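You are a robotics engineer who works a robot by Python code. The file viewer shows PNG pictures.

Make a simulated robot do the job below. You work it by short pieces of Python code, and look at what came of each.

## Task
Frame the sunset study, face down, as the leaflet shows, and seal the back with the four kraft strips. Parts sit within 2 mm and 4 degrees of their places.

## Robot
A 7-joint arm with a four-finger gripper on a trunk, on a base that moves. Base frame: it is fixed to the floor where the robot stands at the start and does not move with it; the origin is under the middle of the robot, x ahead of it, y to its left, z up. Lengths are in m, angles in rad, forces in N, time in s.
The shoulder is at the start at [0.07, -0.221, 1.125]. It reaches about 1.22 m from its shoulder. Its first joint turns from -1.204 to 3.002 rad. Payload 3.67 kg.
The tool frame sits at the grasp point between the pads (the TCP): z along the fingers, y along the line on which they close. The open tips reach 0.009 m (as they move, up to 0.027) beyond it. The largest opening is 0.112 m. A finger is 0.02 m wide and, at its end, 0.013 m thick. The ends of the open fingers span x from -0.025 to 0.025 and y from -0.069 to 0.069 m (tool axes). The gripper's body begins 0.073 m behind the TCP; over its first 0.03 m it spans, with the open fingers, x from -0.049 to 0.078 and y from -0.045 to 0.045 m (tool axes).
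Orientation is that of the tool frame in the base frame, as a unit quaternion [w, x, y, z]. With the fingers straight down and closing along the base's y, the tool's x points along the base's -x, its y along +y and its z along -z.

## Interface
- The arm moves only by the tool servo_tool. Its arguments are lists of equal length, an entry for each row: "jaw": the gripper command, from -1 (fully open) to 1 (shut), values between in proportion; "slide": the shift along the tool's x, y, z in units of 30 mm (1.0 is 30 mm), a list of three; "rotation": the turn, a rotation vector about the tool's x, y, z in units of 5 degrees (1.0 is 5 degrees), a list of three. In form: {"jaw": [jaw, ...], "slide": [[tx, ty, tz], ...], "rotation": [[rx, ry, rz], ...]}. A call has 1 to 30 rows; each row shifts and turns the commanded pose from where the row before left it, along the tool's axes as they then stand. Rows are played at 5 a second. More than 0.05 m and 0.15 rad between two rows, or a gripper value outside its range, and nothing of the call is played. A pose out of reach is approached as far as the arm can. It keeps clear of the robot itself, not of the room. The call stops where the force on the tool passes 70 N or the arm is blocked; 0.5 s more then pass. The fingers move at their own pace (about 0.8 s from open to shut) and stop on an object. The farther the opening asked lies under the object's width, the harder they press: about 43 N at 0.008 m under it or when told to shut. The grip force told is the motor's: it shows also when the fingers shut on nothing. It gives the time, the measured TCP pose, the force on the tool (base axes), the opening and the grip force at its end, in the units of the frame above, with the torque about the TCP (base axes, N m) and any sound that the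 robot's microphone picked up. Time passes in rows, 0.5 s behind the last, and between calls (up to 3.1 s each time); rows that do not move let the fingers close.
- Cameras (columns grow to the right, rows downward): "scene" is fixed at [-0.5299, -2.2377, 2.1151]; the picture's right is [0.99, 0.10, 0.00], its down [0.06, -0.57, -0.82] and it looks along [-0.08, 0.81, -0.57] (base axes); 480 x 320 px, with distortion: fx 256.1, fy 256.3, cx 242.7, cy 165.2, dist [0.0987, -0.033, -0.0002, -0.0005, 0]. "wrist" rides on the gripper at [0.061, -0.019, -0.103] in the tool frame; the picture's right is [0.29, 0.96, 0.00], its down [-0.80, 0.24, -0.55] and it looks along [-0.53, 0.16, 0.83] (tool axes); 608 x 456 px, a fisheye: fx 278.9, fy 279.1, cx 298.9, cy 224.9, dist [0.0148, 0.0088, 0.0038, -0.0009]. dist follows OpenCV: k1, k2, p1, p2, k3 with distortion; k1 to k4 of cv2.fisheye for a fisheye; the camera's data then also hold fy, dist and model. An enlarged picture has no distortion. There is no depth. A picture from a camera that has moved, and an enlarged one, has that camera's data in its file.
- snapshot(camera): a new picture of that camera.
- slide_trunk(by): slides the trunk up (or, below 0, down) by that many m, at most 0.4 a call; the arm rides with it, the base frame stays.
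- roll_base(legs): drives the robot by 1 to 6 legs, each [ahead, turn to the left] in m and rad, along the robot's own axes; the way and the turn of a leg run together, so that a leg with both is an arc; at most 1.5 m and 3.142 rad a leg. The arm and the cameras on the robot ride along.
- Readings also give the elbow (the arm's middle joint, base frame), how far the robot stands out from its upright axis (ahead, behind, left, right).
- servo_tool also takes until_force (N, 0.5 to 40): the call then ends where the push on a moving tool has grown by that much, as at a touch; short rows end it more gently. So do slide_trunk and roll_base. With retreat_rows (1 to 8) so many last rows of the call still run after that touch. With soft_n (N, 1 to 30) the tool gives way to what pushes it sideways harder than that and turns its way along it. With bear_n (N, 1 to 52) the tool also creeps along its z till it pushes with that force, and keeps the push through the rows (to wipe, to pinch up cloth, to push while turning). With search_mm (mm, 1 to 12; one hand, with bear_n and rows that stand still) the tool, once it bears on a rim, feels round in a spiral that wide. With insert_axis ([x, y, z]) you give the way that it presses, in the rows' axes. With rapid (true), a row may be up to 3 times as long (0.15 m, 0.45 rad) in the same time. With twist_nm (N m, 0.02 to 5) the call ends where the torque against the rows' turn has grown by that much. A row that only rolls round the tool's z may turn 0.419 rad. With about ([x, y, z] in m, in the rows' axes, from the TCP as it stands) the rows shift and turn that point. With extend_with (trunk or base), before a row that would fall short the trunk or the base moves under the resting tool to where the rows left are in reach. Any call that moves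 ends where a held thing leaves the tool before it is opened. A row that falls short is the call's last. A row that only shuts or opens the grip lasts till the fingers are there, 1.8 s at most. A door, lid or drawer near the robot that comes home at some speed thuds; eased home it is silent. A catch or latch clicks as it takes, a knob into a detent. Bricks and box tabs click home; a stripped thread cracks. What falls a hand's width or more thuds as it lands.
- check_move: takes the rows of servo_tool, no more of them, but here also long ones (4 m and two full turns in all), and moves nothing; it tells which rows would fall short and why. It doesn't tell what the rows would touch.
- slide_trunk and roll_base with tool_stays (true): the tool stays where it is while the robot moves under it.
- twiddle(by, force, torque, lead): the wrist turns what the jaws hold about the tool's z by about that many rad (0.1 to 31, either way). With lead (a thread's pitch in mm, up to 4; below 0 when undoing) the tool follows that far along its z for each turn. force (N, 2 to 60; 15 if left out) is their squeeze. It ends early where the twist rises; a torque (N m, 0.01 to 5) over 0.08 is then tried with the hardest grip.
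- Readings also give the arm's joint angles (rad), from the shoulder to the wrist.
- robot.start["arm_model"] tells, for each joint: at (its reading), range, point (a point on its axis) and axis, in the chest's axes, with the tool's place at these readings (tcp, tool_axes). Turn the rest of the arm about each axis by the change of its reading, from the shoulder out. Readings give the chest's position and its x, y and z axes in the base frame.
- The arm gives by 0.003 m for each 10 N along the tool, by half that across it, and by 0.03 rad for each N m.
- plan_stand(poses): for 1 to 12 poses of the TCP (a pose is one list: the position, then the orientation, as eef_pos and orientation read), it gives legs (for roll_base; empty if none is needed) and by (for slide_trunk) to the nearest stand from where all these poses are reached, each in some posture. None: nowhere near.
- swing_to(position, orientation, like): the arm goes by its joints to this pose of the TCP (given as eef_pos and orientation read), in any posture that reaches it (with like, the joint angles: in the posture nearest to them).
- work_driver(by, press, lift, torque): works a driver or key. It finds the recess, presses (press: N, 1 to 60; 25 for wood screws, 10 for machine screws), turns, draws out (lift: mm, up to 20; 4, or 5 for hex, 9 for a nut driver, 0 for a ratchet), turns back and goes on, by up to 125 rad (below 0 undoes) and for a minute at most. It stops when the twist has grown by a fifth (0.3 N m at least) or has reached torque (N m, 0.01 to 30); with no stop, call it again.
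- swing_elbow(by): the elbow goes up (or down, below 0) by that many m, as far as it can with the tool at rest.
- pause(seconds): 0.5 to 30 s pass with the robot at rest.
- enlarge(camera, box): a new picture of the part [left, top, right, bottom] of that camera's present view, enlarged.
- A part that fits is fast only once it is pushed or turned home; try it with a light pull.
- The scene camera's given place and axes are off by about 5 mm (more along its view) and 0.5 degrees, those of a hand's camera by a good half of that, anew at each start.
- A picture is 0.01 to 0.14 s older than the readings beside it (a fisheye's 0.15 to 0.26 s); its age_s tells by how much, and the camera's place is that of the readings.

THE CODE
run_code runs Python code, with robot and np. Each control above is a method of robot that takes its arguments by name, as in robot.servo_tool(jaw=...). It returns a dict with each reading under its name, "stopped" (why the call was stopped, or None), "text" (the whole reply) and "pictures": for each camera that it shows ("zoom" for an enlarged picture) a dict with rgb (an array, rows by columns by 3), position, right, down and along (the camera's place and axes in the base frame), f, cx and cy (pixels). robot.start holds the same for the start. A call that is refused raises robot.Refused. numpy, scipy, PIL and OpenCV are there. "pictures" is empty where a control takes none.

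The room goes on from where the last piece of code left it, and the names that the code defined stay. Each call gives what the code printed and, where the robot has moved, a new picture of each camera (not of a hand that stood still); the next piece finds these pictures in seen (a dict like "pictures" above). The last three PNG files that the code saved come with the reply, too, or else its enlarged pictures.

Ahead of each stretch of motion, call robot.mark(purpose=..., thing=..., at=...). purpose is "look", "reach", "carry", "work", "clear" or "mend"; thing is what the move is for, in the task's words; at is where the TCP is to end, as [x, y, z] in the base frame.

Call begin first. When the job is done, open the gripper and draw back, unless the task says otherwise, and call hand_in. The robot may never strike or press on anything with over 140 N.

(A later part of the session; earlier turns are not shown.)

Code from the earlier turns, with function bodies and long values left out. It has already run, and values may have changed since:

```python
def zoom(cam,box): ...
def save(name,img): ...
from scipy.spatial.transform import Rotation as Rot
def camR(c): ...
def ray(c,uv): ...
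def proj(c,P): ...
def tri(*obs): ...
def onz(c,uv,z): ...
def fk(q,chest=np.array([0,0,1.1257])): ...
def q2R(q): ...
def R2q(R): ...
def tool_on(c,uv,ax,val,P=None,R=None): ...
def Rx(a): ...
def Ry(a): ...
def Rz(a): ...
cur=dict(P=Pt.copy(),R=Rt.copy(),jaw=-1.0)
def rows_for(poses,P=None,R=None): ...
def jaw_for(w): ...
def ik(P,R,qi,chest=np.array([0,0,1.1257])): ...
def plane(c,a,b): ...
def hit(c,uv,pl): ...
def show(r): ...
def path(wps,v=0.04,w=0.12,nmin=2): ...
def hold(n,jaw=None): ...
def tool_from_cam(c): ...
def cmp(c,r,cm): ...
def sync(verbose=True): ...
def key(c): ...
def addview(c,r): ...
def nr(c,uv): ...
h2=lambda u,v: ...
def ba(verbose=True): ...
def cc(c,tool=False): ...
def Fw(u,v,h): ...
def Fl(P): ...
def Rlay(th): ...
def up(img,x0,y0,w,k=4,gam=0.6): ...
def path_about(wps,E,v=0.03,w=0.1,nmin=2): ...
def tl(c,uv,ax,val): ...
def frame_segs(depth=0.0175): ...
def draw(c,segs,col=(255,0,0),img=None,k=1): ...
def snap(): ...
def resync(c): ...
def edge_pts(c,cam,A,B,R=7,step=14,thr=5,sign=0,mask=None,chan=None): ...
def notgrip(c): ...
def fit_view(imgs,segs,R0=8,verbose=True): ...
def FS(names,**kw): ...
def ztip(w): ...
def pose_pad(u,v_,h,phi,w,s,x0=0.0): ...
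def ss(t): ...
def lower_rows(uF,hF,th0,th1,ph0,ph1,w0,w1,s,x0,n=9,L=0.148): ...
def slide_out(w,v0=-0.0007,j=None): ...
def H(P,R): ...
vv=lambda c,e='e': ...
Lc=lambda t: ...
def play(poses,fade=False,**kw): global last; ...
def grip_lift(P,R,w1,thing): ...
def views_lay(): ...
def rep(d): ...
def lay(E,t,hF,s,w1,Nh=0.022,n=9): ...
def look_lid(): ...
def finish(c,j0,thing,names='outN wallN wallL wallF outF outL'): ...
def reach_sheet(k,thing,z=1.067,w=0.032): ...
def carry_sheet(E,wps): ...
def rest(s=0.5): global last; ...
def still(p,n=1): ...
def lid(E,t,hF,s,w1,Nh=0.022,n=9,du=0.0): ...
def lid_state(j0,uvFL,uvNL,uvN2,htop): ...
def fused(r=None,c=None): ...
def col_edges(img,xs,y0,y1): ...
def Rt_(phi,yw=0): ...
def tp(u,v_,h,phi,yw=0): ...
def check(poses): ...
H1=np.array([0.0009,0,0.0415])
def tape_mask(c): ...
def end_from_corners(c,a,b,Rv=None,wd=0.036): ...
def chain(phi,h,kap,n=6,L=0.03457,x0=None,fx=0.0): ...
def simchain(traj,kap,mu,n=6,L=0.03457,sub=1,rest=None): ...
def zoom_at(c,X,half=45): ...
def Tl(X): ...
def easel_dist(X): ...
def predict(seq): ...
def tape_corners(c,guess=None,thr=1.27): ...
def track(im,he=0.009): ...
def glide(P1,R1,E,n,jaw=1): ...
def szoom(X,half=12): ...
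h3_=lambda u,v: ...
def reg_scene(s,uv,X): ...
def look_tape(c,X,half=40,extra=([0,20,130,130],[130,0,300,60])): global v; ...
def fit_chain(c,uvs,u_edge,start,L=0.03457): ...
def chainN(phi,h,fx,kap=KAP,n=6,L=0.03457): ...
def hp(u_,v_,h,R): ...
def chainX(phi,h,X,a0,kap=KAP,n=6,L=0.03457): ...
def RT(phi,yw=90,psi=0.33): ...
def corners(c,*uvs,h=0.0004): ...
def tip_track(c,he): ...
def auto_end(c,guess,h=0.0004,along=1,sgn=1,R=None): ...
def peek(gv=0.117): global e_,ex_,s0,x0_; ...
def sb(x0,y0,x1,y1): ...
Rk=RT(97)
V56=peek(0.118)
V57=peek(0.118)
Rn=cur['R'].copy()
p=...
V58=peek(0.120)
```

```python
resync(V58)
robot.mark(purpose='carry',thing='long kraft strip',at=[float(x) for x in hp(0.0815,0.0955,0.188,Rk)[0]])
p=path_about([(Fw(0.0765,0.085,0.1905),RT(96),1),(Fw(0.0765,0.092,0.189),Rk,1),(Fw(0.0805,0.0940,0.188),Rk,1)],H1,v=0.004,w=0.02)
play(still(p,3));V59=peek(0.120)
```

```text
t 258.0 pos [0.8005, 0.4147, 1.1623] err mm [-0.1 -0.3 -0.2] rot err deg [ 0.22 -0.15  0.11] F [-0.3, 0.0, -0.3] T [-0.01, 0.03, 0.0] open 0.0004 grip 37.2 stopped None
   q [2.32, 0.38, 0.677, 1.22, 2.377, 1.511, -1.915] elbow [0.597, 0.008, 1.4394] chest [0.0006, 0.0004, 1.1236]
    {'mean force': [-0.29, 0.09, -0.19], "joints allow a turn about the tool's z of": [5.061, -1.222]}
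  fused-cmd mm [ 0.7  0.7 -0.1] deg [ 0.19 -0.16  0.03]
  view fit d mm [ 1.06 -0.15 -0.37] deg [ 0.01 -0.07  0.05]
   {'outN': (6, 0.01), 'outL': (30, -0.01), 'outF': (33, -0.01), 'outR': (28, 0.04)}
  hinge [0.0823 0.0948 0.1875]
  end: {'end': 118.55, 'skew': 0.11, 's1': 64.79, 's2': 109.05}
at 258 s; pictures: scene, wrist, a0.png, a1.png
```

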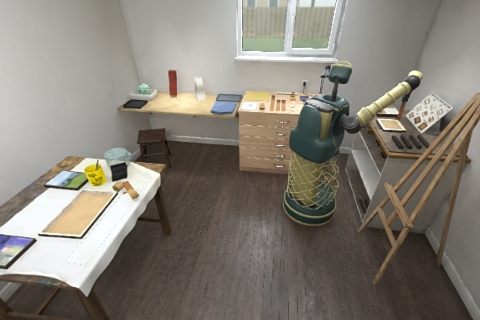

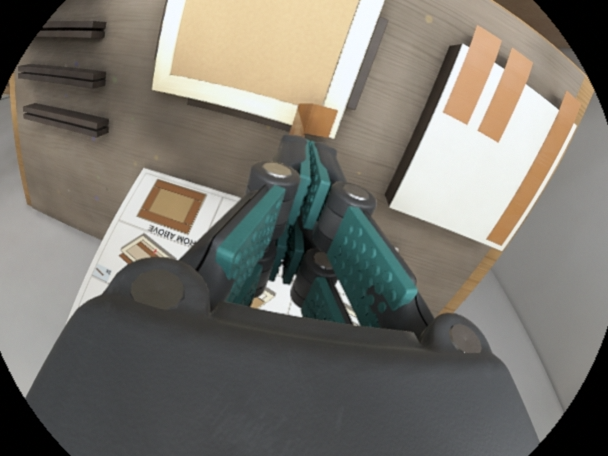

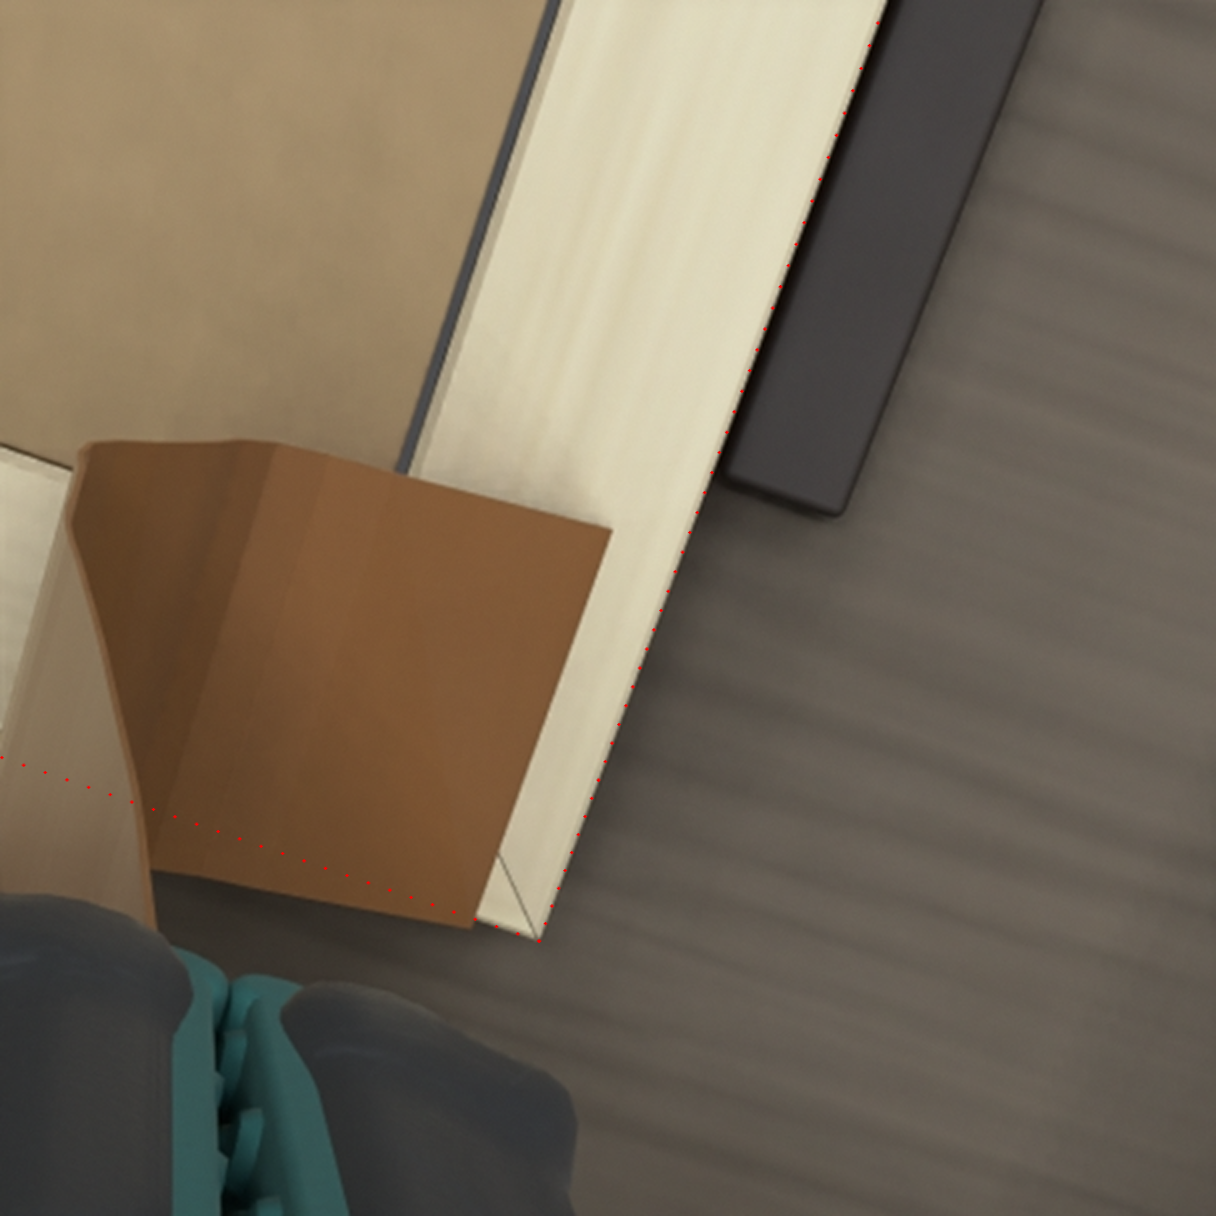

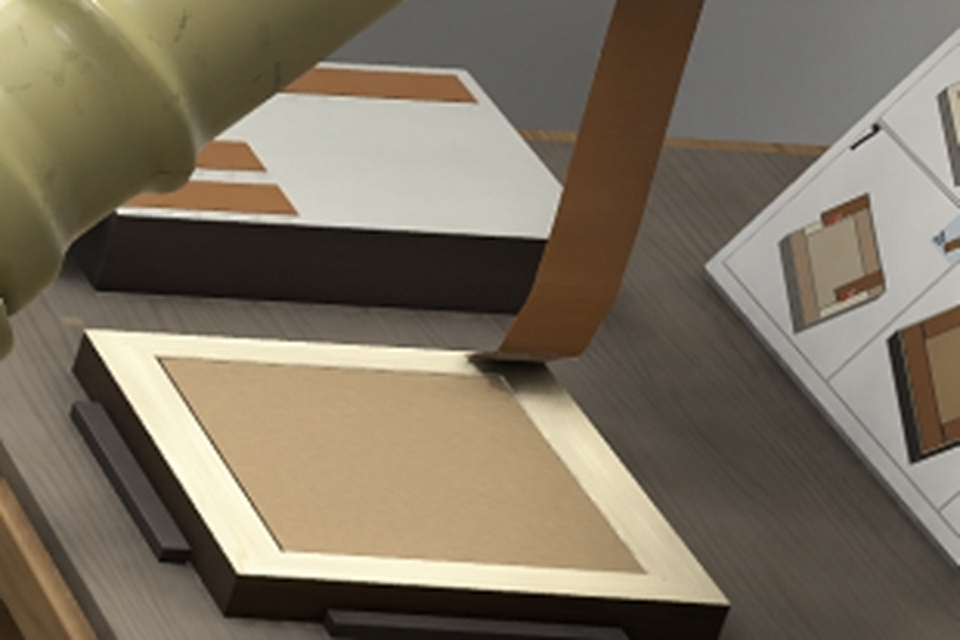

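```python
resync(V59);Rn=cur['R'].copy()
robot.mark(purpose='carry',thing='long kraft strip',at=[float(x) for x in hp(0.080,0.0955,0.1885,Rn)[0]])
p=path_about([(Fw(0.0800,0.0955,0.1885),Rn,1)],H1,v=0.002,w=0.02)
play(still(p,3));V60=peek(0.120)
```

```text
t 259.3 pos [0.7976, 0.4154, 1.1646] err mm [-2.4 -1.   1.6] rot err deg [0.01 0.07 0.03] F [0.2, 0.6, -0.3] T [0.02, -0.03, 0.01] open 0.0004 grip 36.8 stopped None
   q [2.323, 0.38, 0.679, 1.225, 2.377, 1.513, -1.911] elbow [0.5966, 0.009, 1.4405] chest [0.0006, 0.0003, 1.1236]
    {'mean force': [0.36, 0.25, -0.23], "joints allow a turn about the tool's z of": [5.061, -1.222]}
  fused-cmd mm [-1.  -0.7  1.4] deg [ 0.04  0.06 -0.12]
  view fit d mm [ 0.69  0.03 -0.36] deg [-0.   -0.06  0.1 ]
   {'outN': (9, -0.06), 'outL': (30, 0.03), 'outF': (37, 0.01), 'outR': (28, -0.0)}
  hinge [0.0798 0.0948 0.1895]
  end: {'end': 121.3, 'skew': 0.09, 's1': 62.24, 's2': 98.37}
at 259 s; pictures: scene, wrist, a0.png, a1.png
```

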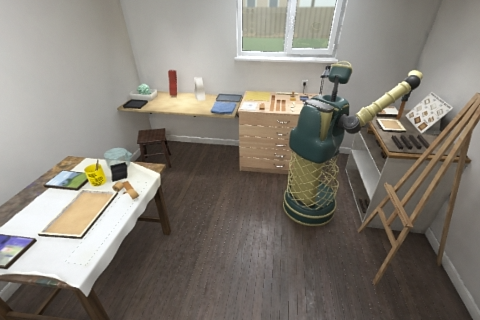

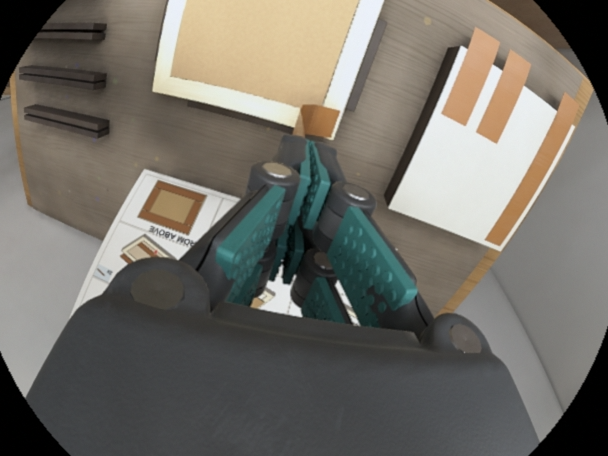

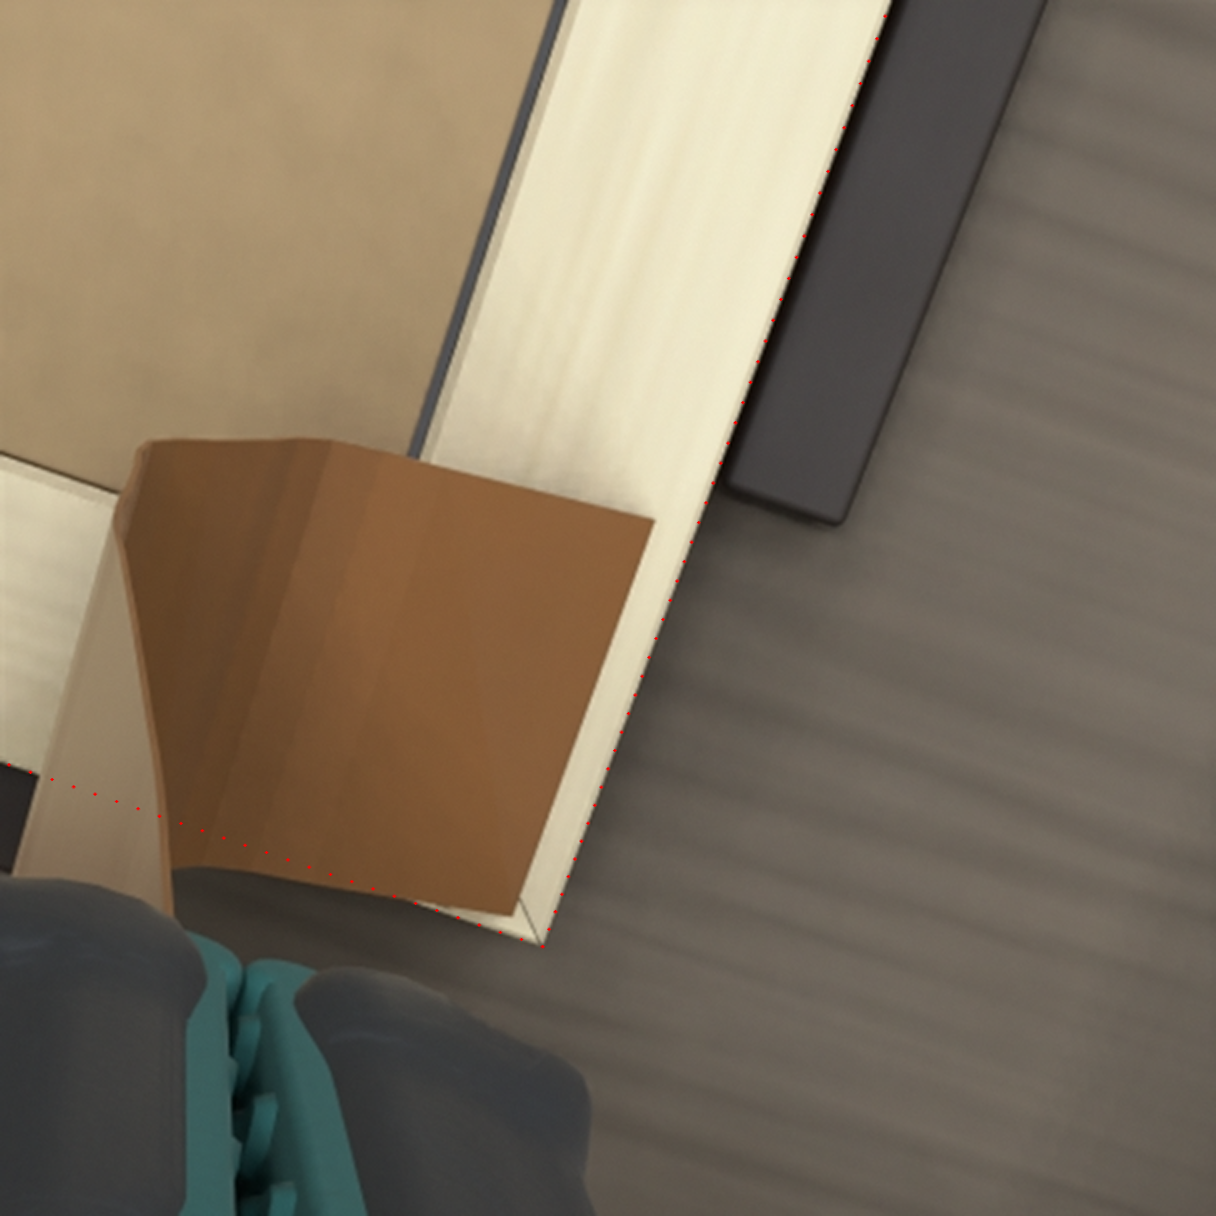

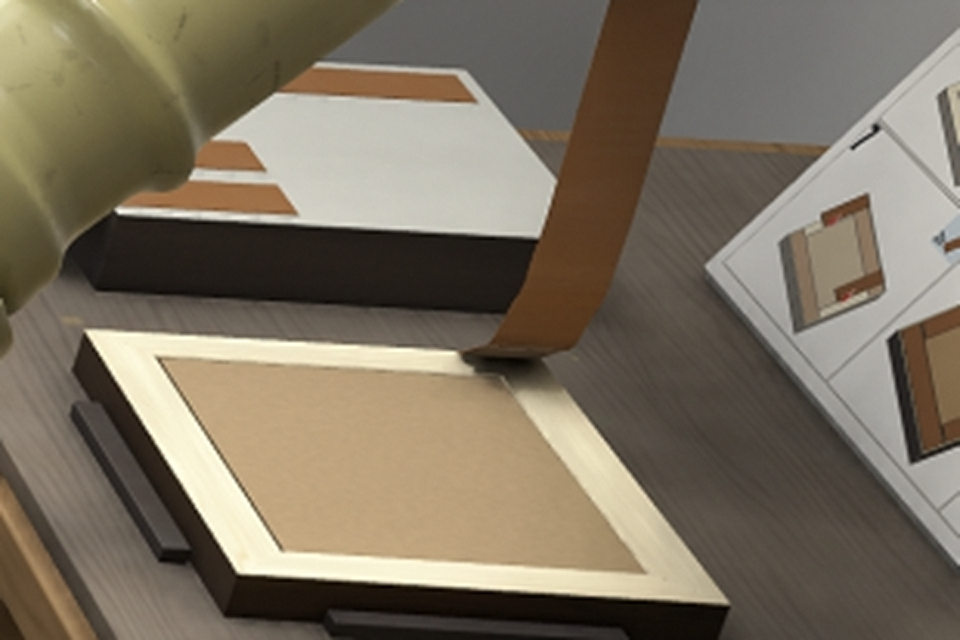

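```python
resync(V60);Rn=cur['R'].copy();print(np.rad2deg(Rot.from_matrix(Rn@RT(97).T).as_rotvec()))
Q=lambda ph: Ry(-0.2)@RT(ph)
robot.mark(purpose='carry',thing='long kraft strip',at=[float(x) for x in hp(0.0782,0.056,0.173,RT(87))[0]])
p=path_about([(Fw(0.0798,0.085,0.191),Rn,1),(Fw(0.0795,0.076,0.189),Q(94),1),(Fw(0.0783,0.063,0.18),Q(90),1),(Fw(0.0783,0.056,0.173),Q(87),1)],H1,v=0.005,w=0.025)
play(still(p,3));V61=peek(0.120)
```

```text
[ 0.2425 -0.2255  0.0658]
t 262.2 pos [0.7952, 0.3701, 1.1476] err mm [-0.9  0.2 -0.1] rot err deg [-0.14  0.4   0.08] F [0.1, 0.6, 0.0] T [0.03, -0.01, -0.02] open 0.0004 grip 37.3 stopped None
   q [2.405, 0.538, 0.67, 1.442, 2.346, 1.316, -1.873] elbow [0.6113, -0.0805, 1.4456] chest [0.0007, 0.0003, 1.1239]
    {'mean force': [-0.1, 0.08, -0.09], "joints allow a turn about the tool's z of": [5.061, -1.222]}
  fused-cmd mm [-1.5  0.1  0. ] deg [-0.18  0.42  0.03]
  view fit d mm [ 0.34  0.43 -0.51] deg [ 0.04 -0.08  0.05]
   {'outN': (10, -0.1), 'outL': (31, 0.18), 'outF': (35, 0.02), 'outR': (30, 0.02)}
  hinge [0.0768 0.0564 0.1725]
  end: {'end': 121.89, 'skew': 0.02, 's1': 58.14, 's2': 94.18}
at 262 s; pictures: scene, wrist, a0.png, a1.png
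```

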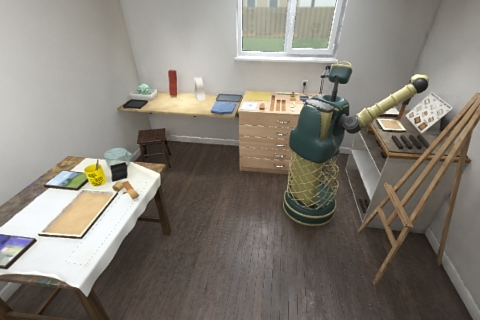

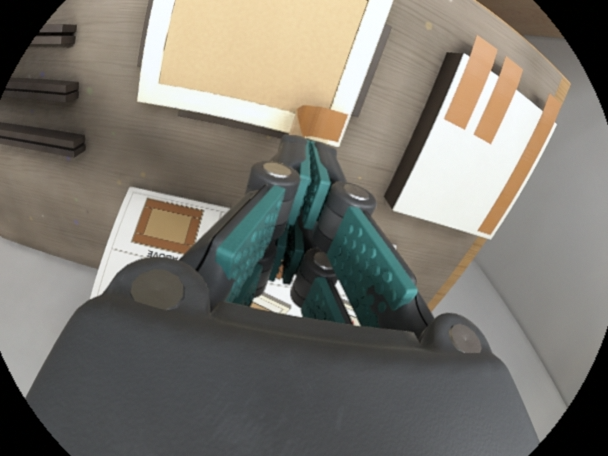

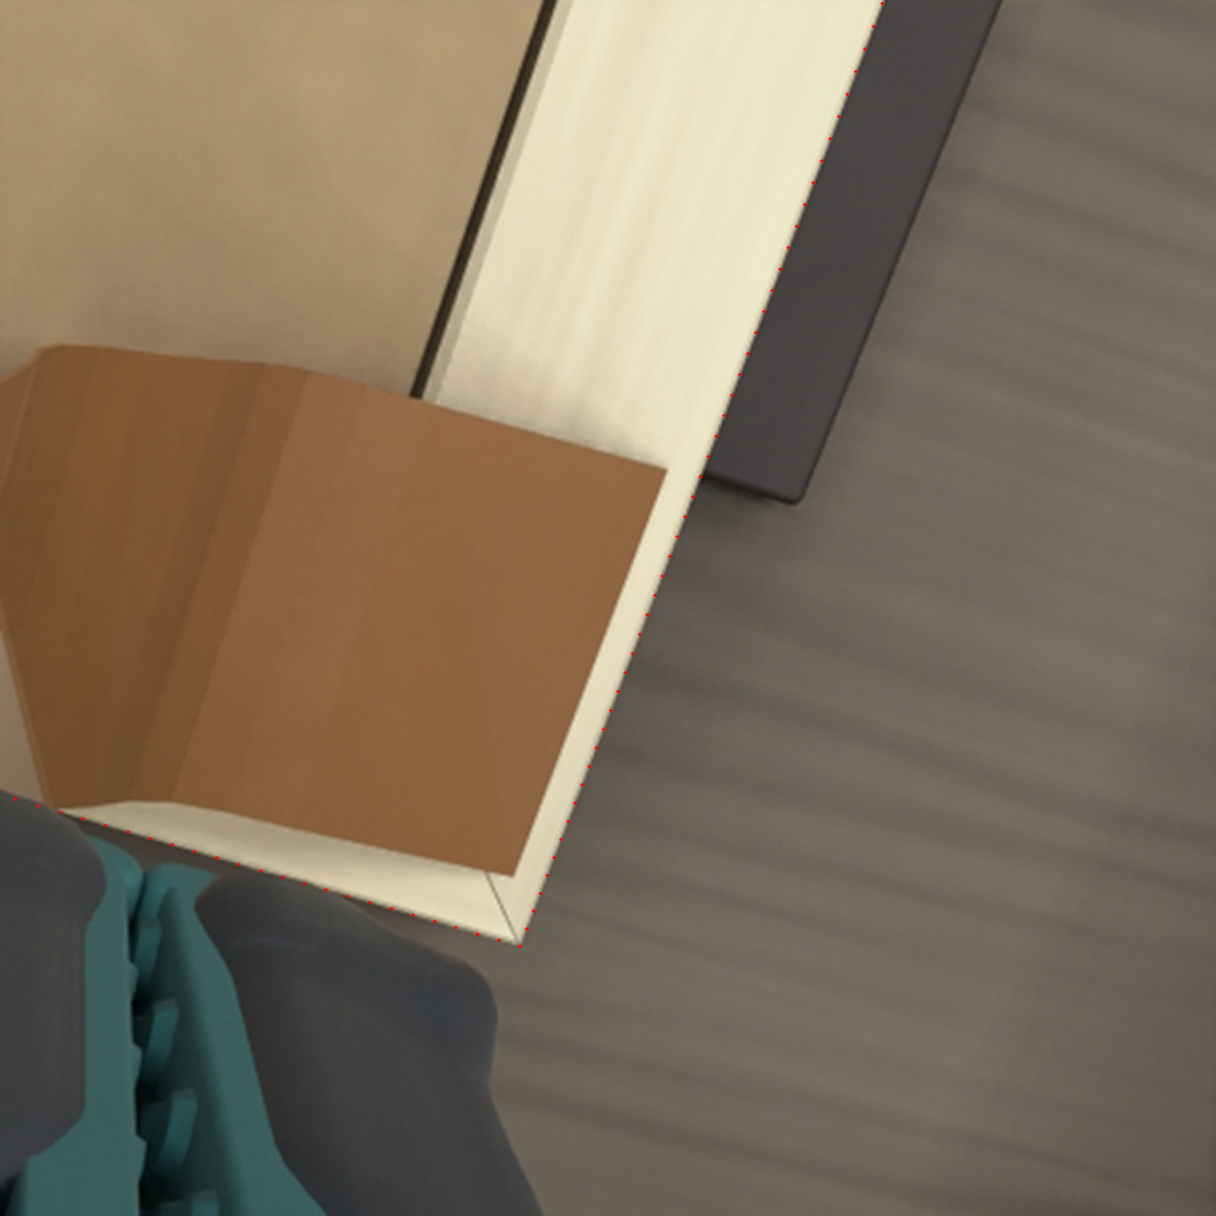

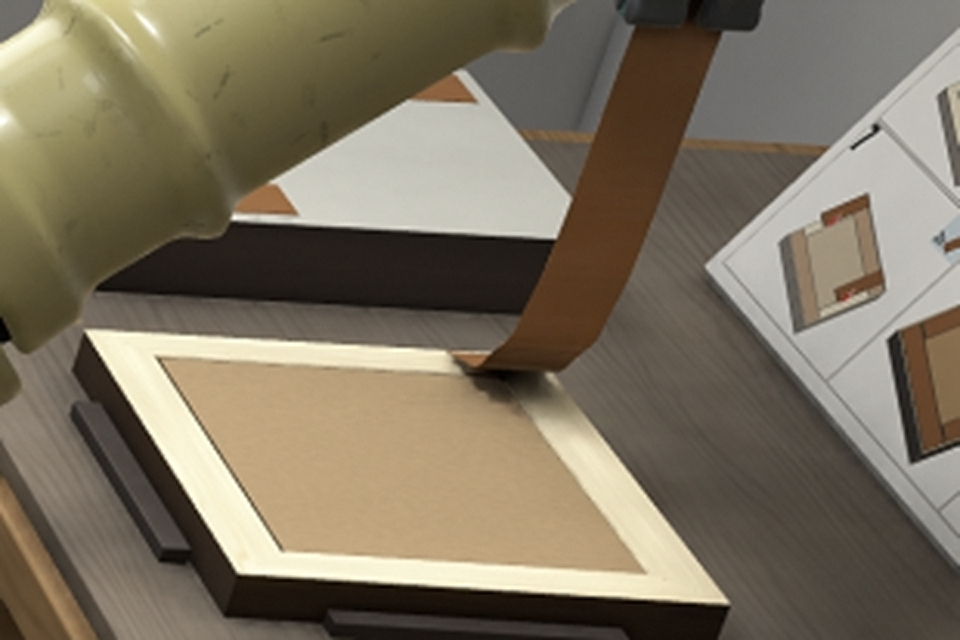

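```python
resync(V61)
robot.mark(purpose='carry',thing='long kraft strip',at=[float(x) for x in hp(0.078,0.0455,0.168,RT(83))[0]])
p=path_about([(Fw(0.0779,0.0455,0.168),RT(83),1)],H1,v=0.004,w=0.02)
predict(p)
play(still(p,3));V62=peek(0.120)
```

```text
[ 2.42  0.59  0.67  1.5   2.33  1.24 -1.86] 0.0 [ 0.615 -0.11   1.441] easel 0.424
t 264.1 pos [0.7961, 0.3557, 1.1439] err mm [ 0.9 -0.9  1.4] rot err deg [-0.02 -0.17  0.05] F [0.1, 0.2, -0.5] T [0.02, -0.04, 0.0] open 0.0004 grip 37.0 stopped None
   q [2.428, 0.599, 0.67, 1.504, 2.321, 1.244, -1.866] elbow [0.612, -0.1104, 1.4401] chest [0.0008, 0.0002, 1.1239]
    {'mean force': [0.17, -0.18, -0.14], "joints allow a turn about the tool's z of": [5.236, -1.222]}
  fused-cmd mm [ 1.1 -1.1  1.3] deg [-0.01 -0.17  0.05]
  view fit d mm [ 0.29  0.73 -0.59] deg [ 0.06 -0.06  0.06]
   {'outN': (7, -0.0), 'outL': (52, 0.02), 'outF': (38, 0.03), 'outR': (30, 0.0)}
  hinge [0.0795 0.0453 0.1687]
  end: {'end': 120.34, 'skew': 0.21, 's1': 61.83, 's2': 97.9}
at 264 s; pictures: scene, wrist, a0.png, a1.png
```

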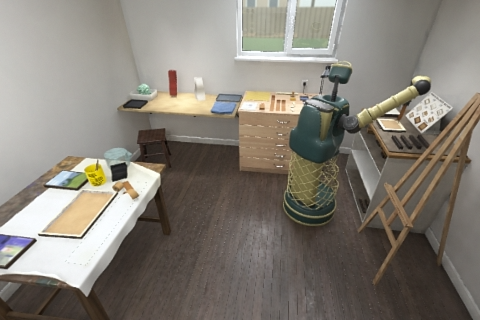

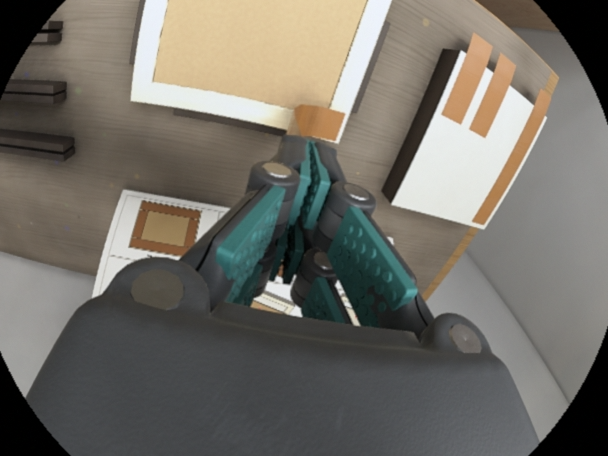

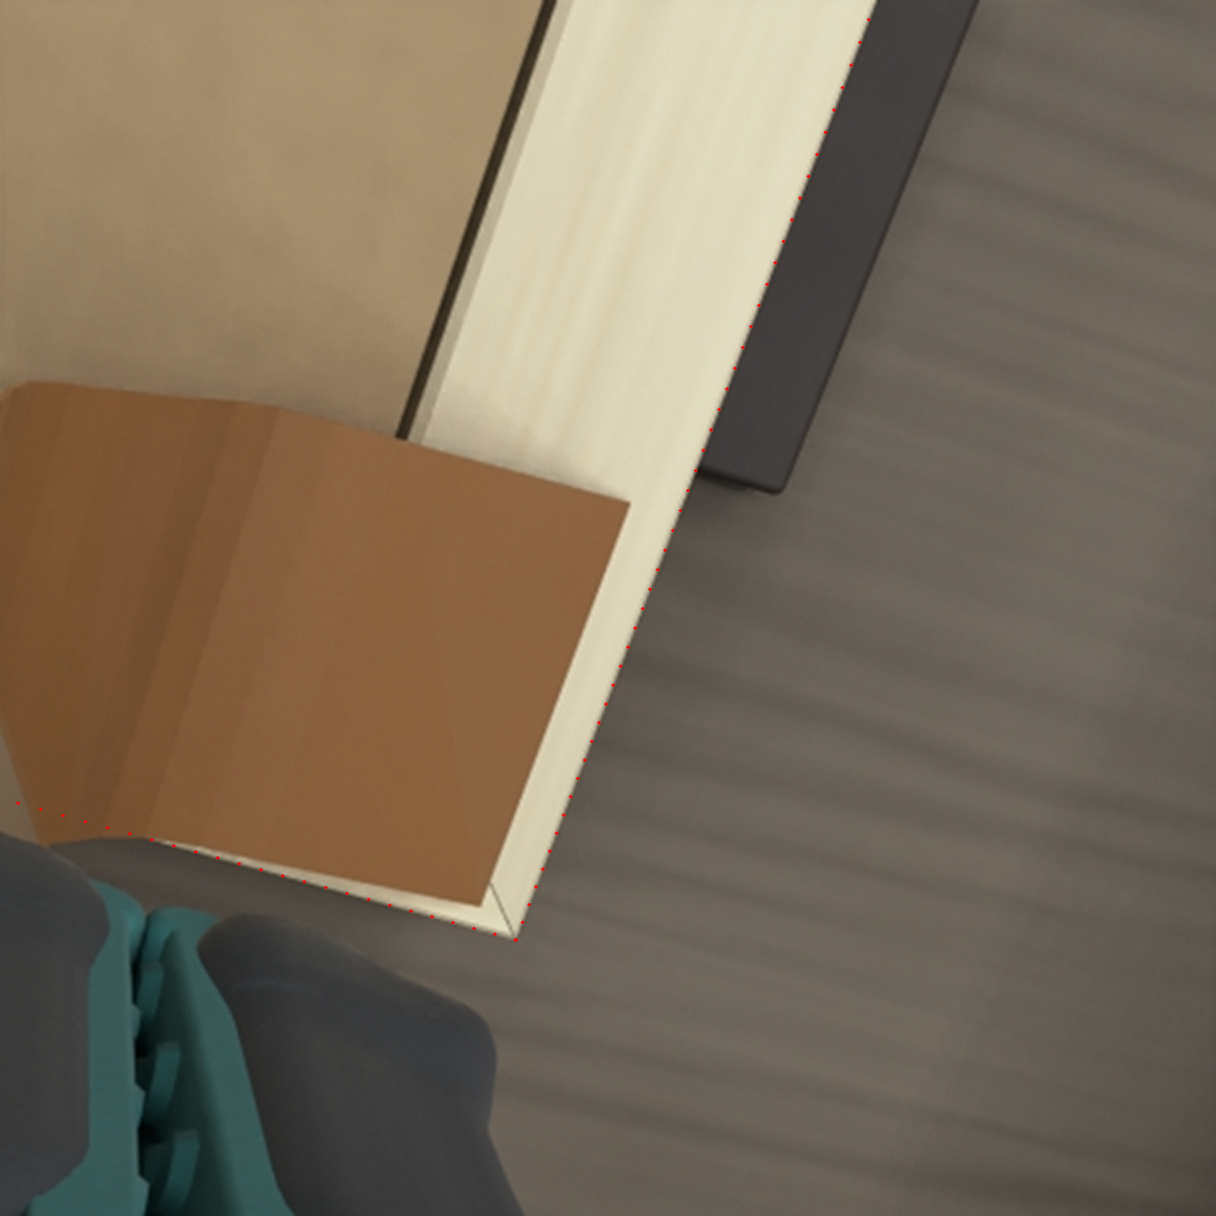

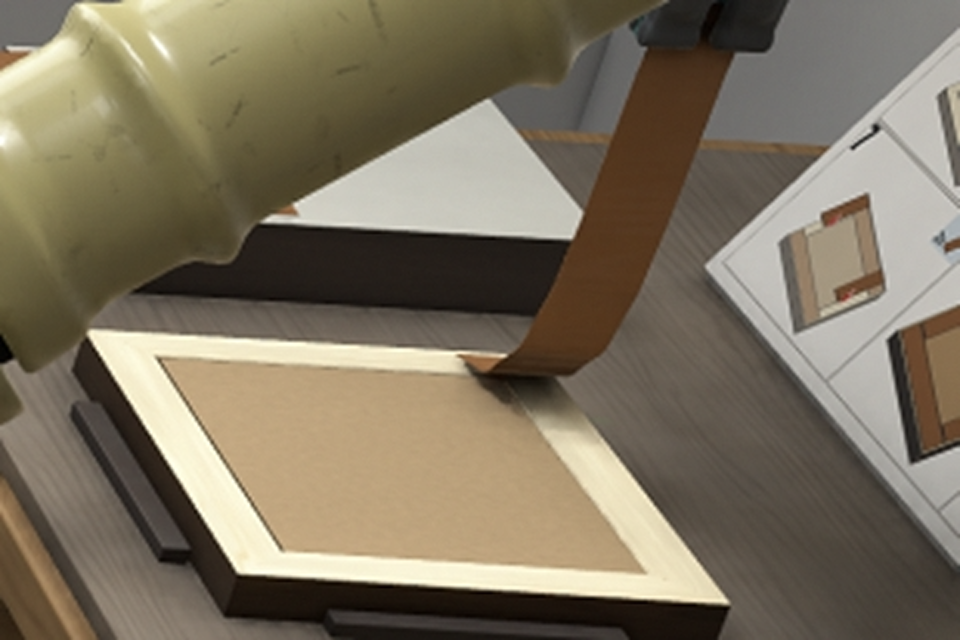

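```python
resync(V62);Rn=cur['R'].copy()
robot.mark(purpose='carry',thing='long kraft strip',at=[float(x) for x in hp(0.078,0.050,0.161,Rn)[0]])
p=path_about([(Fw(0.0793,0.0485,0.164),Rn,1),(Fw(0.0781,0.050,0.161),Rn,1)],H1,v=0.003,w=0.02)
play(still(p,3));V63=peek(0.120)
```

```text
t 265.8 pos [0.7954, 0.3604, 1.1351] err mm [-0.1 -0.6 -0.4] rot err deg [-0.06  0.07 -0.06] F [-0.2, -0.2, 0.5] T [-0.02, -0.03, -0.02] open 0.0004 grip 37.1 stopped None
   q [2.416, 0.595, 0.672, 1.508, 2.318, 1.232, -1.859] elbow [0.6167, -0.1093, 1.438] chest [0.0008, 0.0002, 1.1239]
    {'mean force': [0.24, -0.32, -0.34], "joints allow a turn about the tool's z of": [5.236, -1.222]}
  fused-cmd mm [-0.3 -0.5 -0.5] deg [-0.01  0.1  -0.04]
  view fit d mm [ 0.24  0.18 -0.19] deg [ 0.01 -0.04  0.05]
   {'outN': (5, -0.09), 'outL': (35, -0.02), 'outF': (35, 0.0), 'outR': (4, 0.03)}
  hinge [0.078  0.0497 0.1603]
  end: {'end': 120.78, 'skew': 0.16, 's1': 60.27, 's2': 96.34}
at 266 s; pictures: scene, wrist, a0.png, a1.png
```

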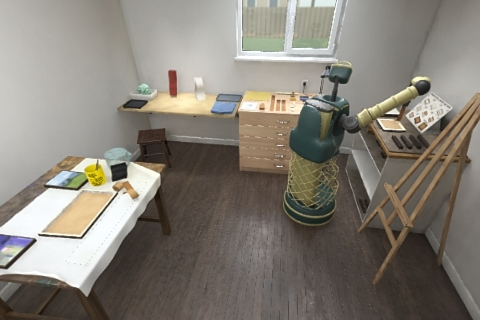

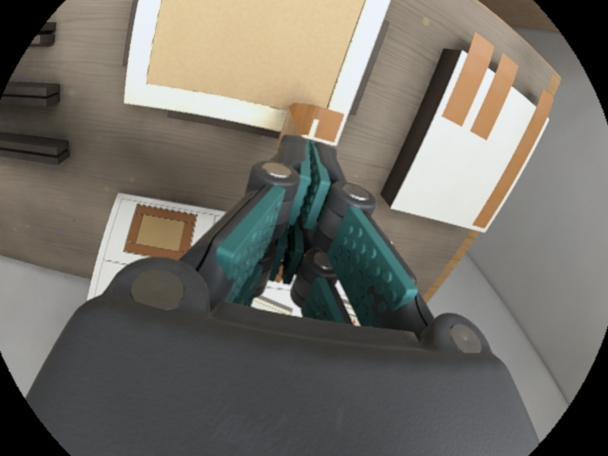

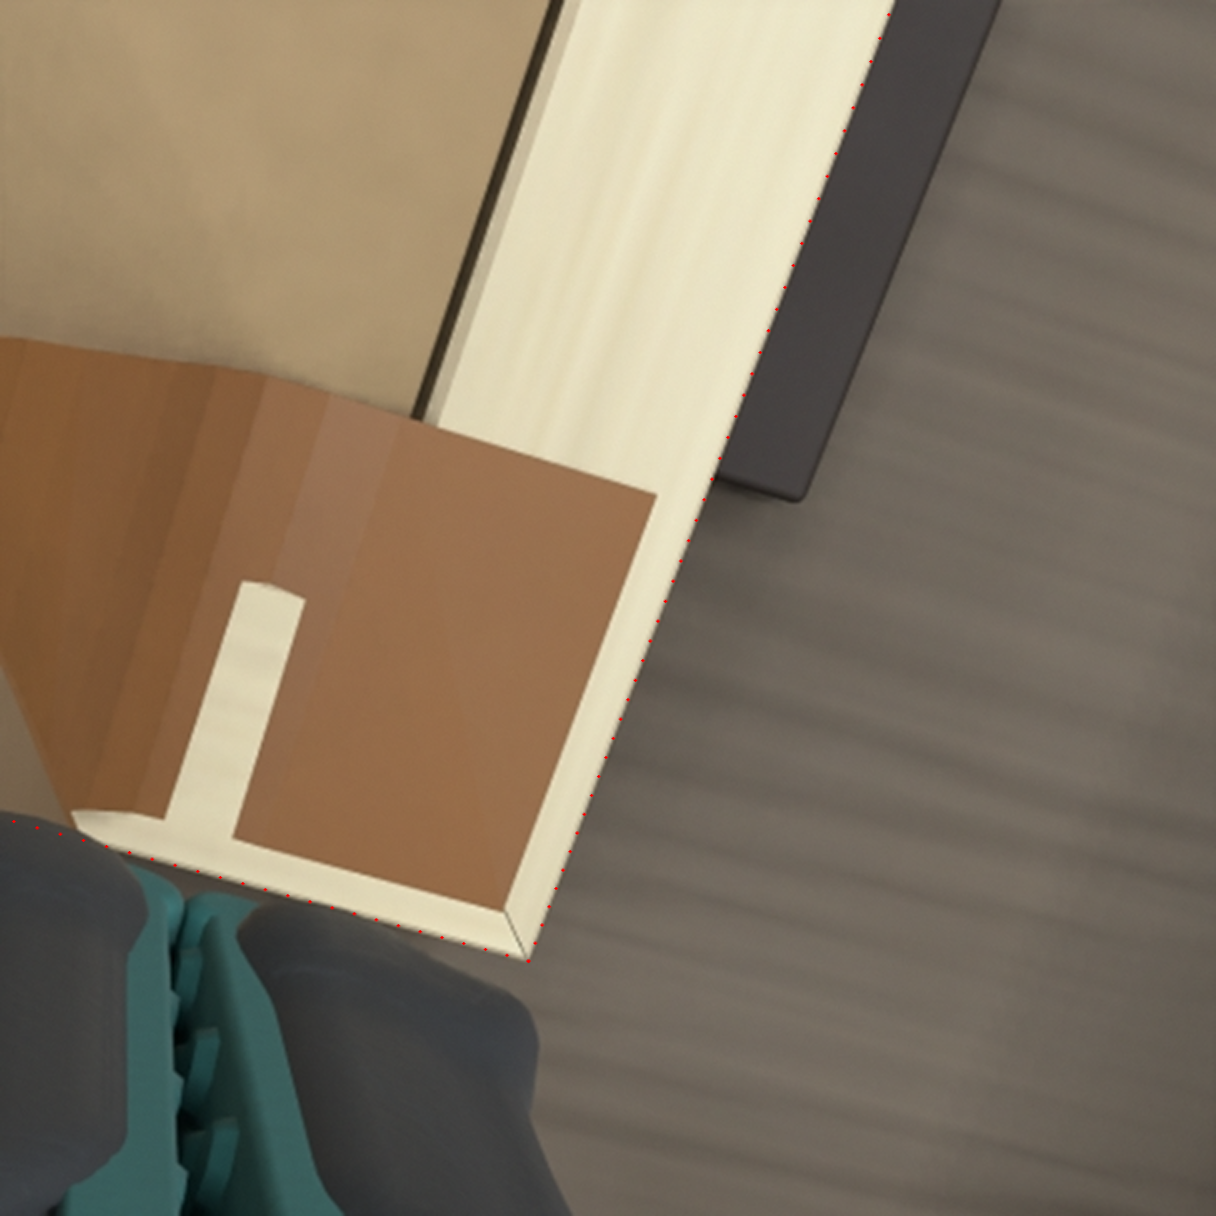

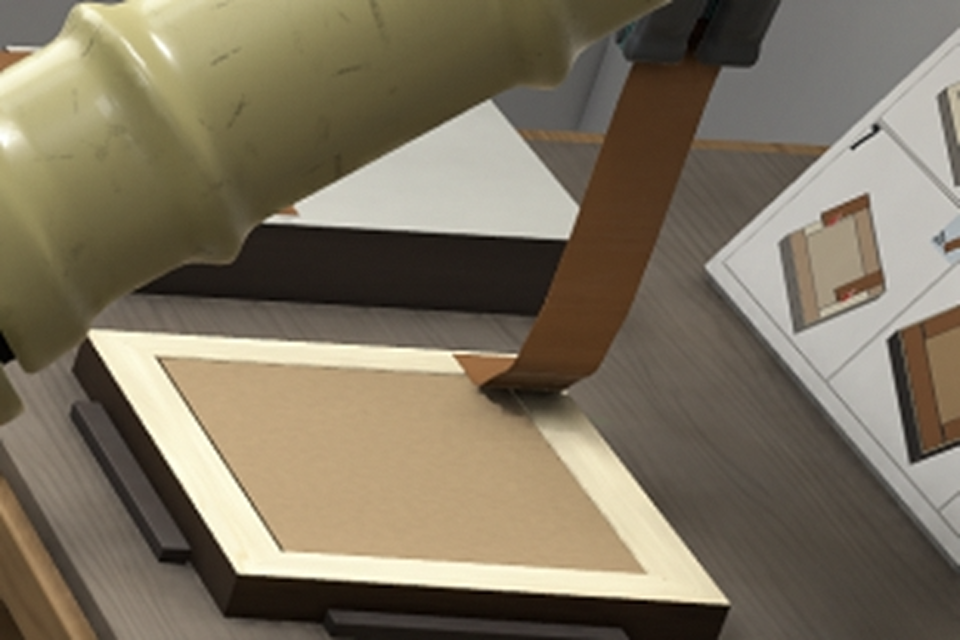

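```python
resync(V63)
E0=0.1208
W=[(0.15,0.084,81),(0.14,0.098,79),(0.12,0.117,75),(0.10,0.139,71),(0.08,0.158,67)]
robot.mark(purpose='carry',thing='long kraft strip',at=[float(x) for x in hp(0.078,-0.0864,0.002,RT(60))[0]])
p=path_about([(Fw(0.078,E0-X,h),RT(ph),1) for h,X,ph in W],H1,v=0.008,w=0.03)
predict(p);print(len(p))
play(still(p,3))
V64=snap();x0_,ex_,s0=look_tape(V64,Fw(0.075,0.085,0),half=60,extra=([0,20,130,130],[130,0,300,60]));print(Tl(H1));auto_end(x0_,(0.078,0.12))
```

```text
[ 2.5   0.92  0.58  1.83  2.15  0.9  -1.84] 0.0 [ 0.635 -0.265  1.372] easel 0.258
17
t 269.9 pos [0.7919, 0.2623, 1.0517] err mm [ 1.1 -0.5  0.2] rot err deg [ 0.2   0.04 -0.26] F [-0.6, -0.5, 0.3] T [0.06, 0.23, 0.16] open 0.0004 grip 36.9 stopped None
   q [2.506, 0.913, 0.565, 1.824, 2.159, 0.901, -1.843] elbow [0.6317, -0.2626, 1.375] chest [0.0013, -0.0009, 1.1248]
    {'mean force': [-0.84, 0.26, -0.1], "joints allow a turn about the tool's z of": [5.236, -1.222]}
  fused-cmd mm [ 1.2 -0.6  0.7] deg [ 0.05  0.11 -0.28]
  view fit d mm [ 0.28  0.92 -0.69] deg [-0.   -0.03  0.04]
   {'outL': (36, -0.0), 'outF': (16, 0.04), 'outR': (12, 0.04)}
[ 0.0795 -0.0368  0.08  ]
  end: {'end': 121.27, 'skew': -0.37, 's1': 61.89, 's2': 97.95}
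at 270 s; pictures: scene, wrist, a0.png, a1.png
```

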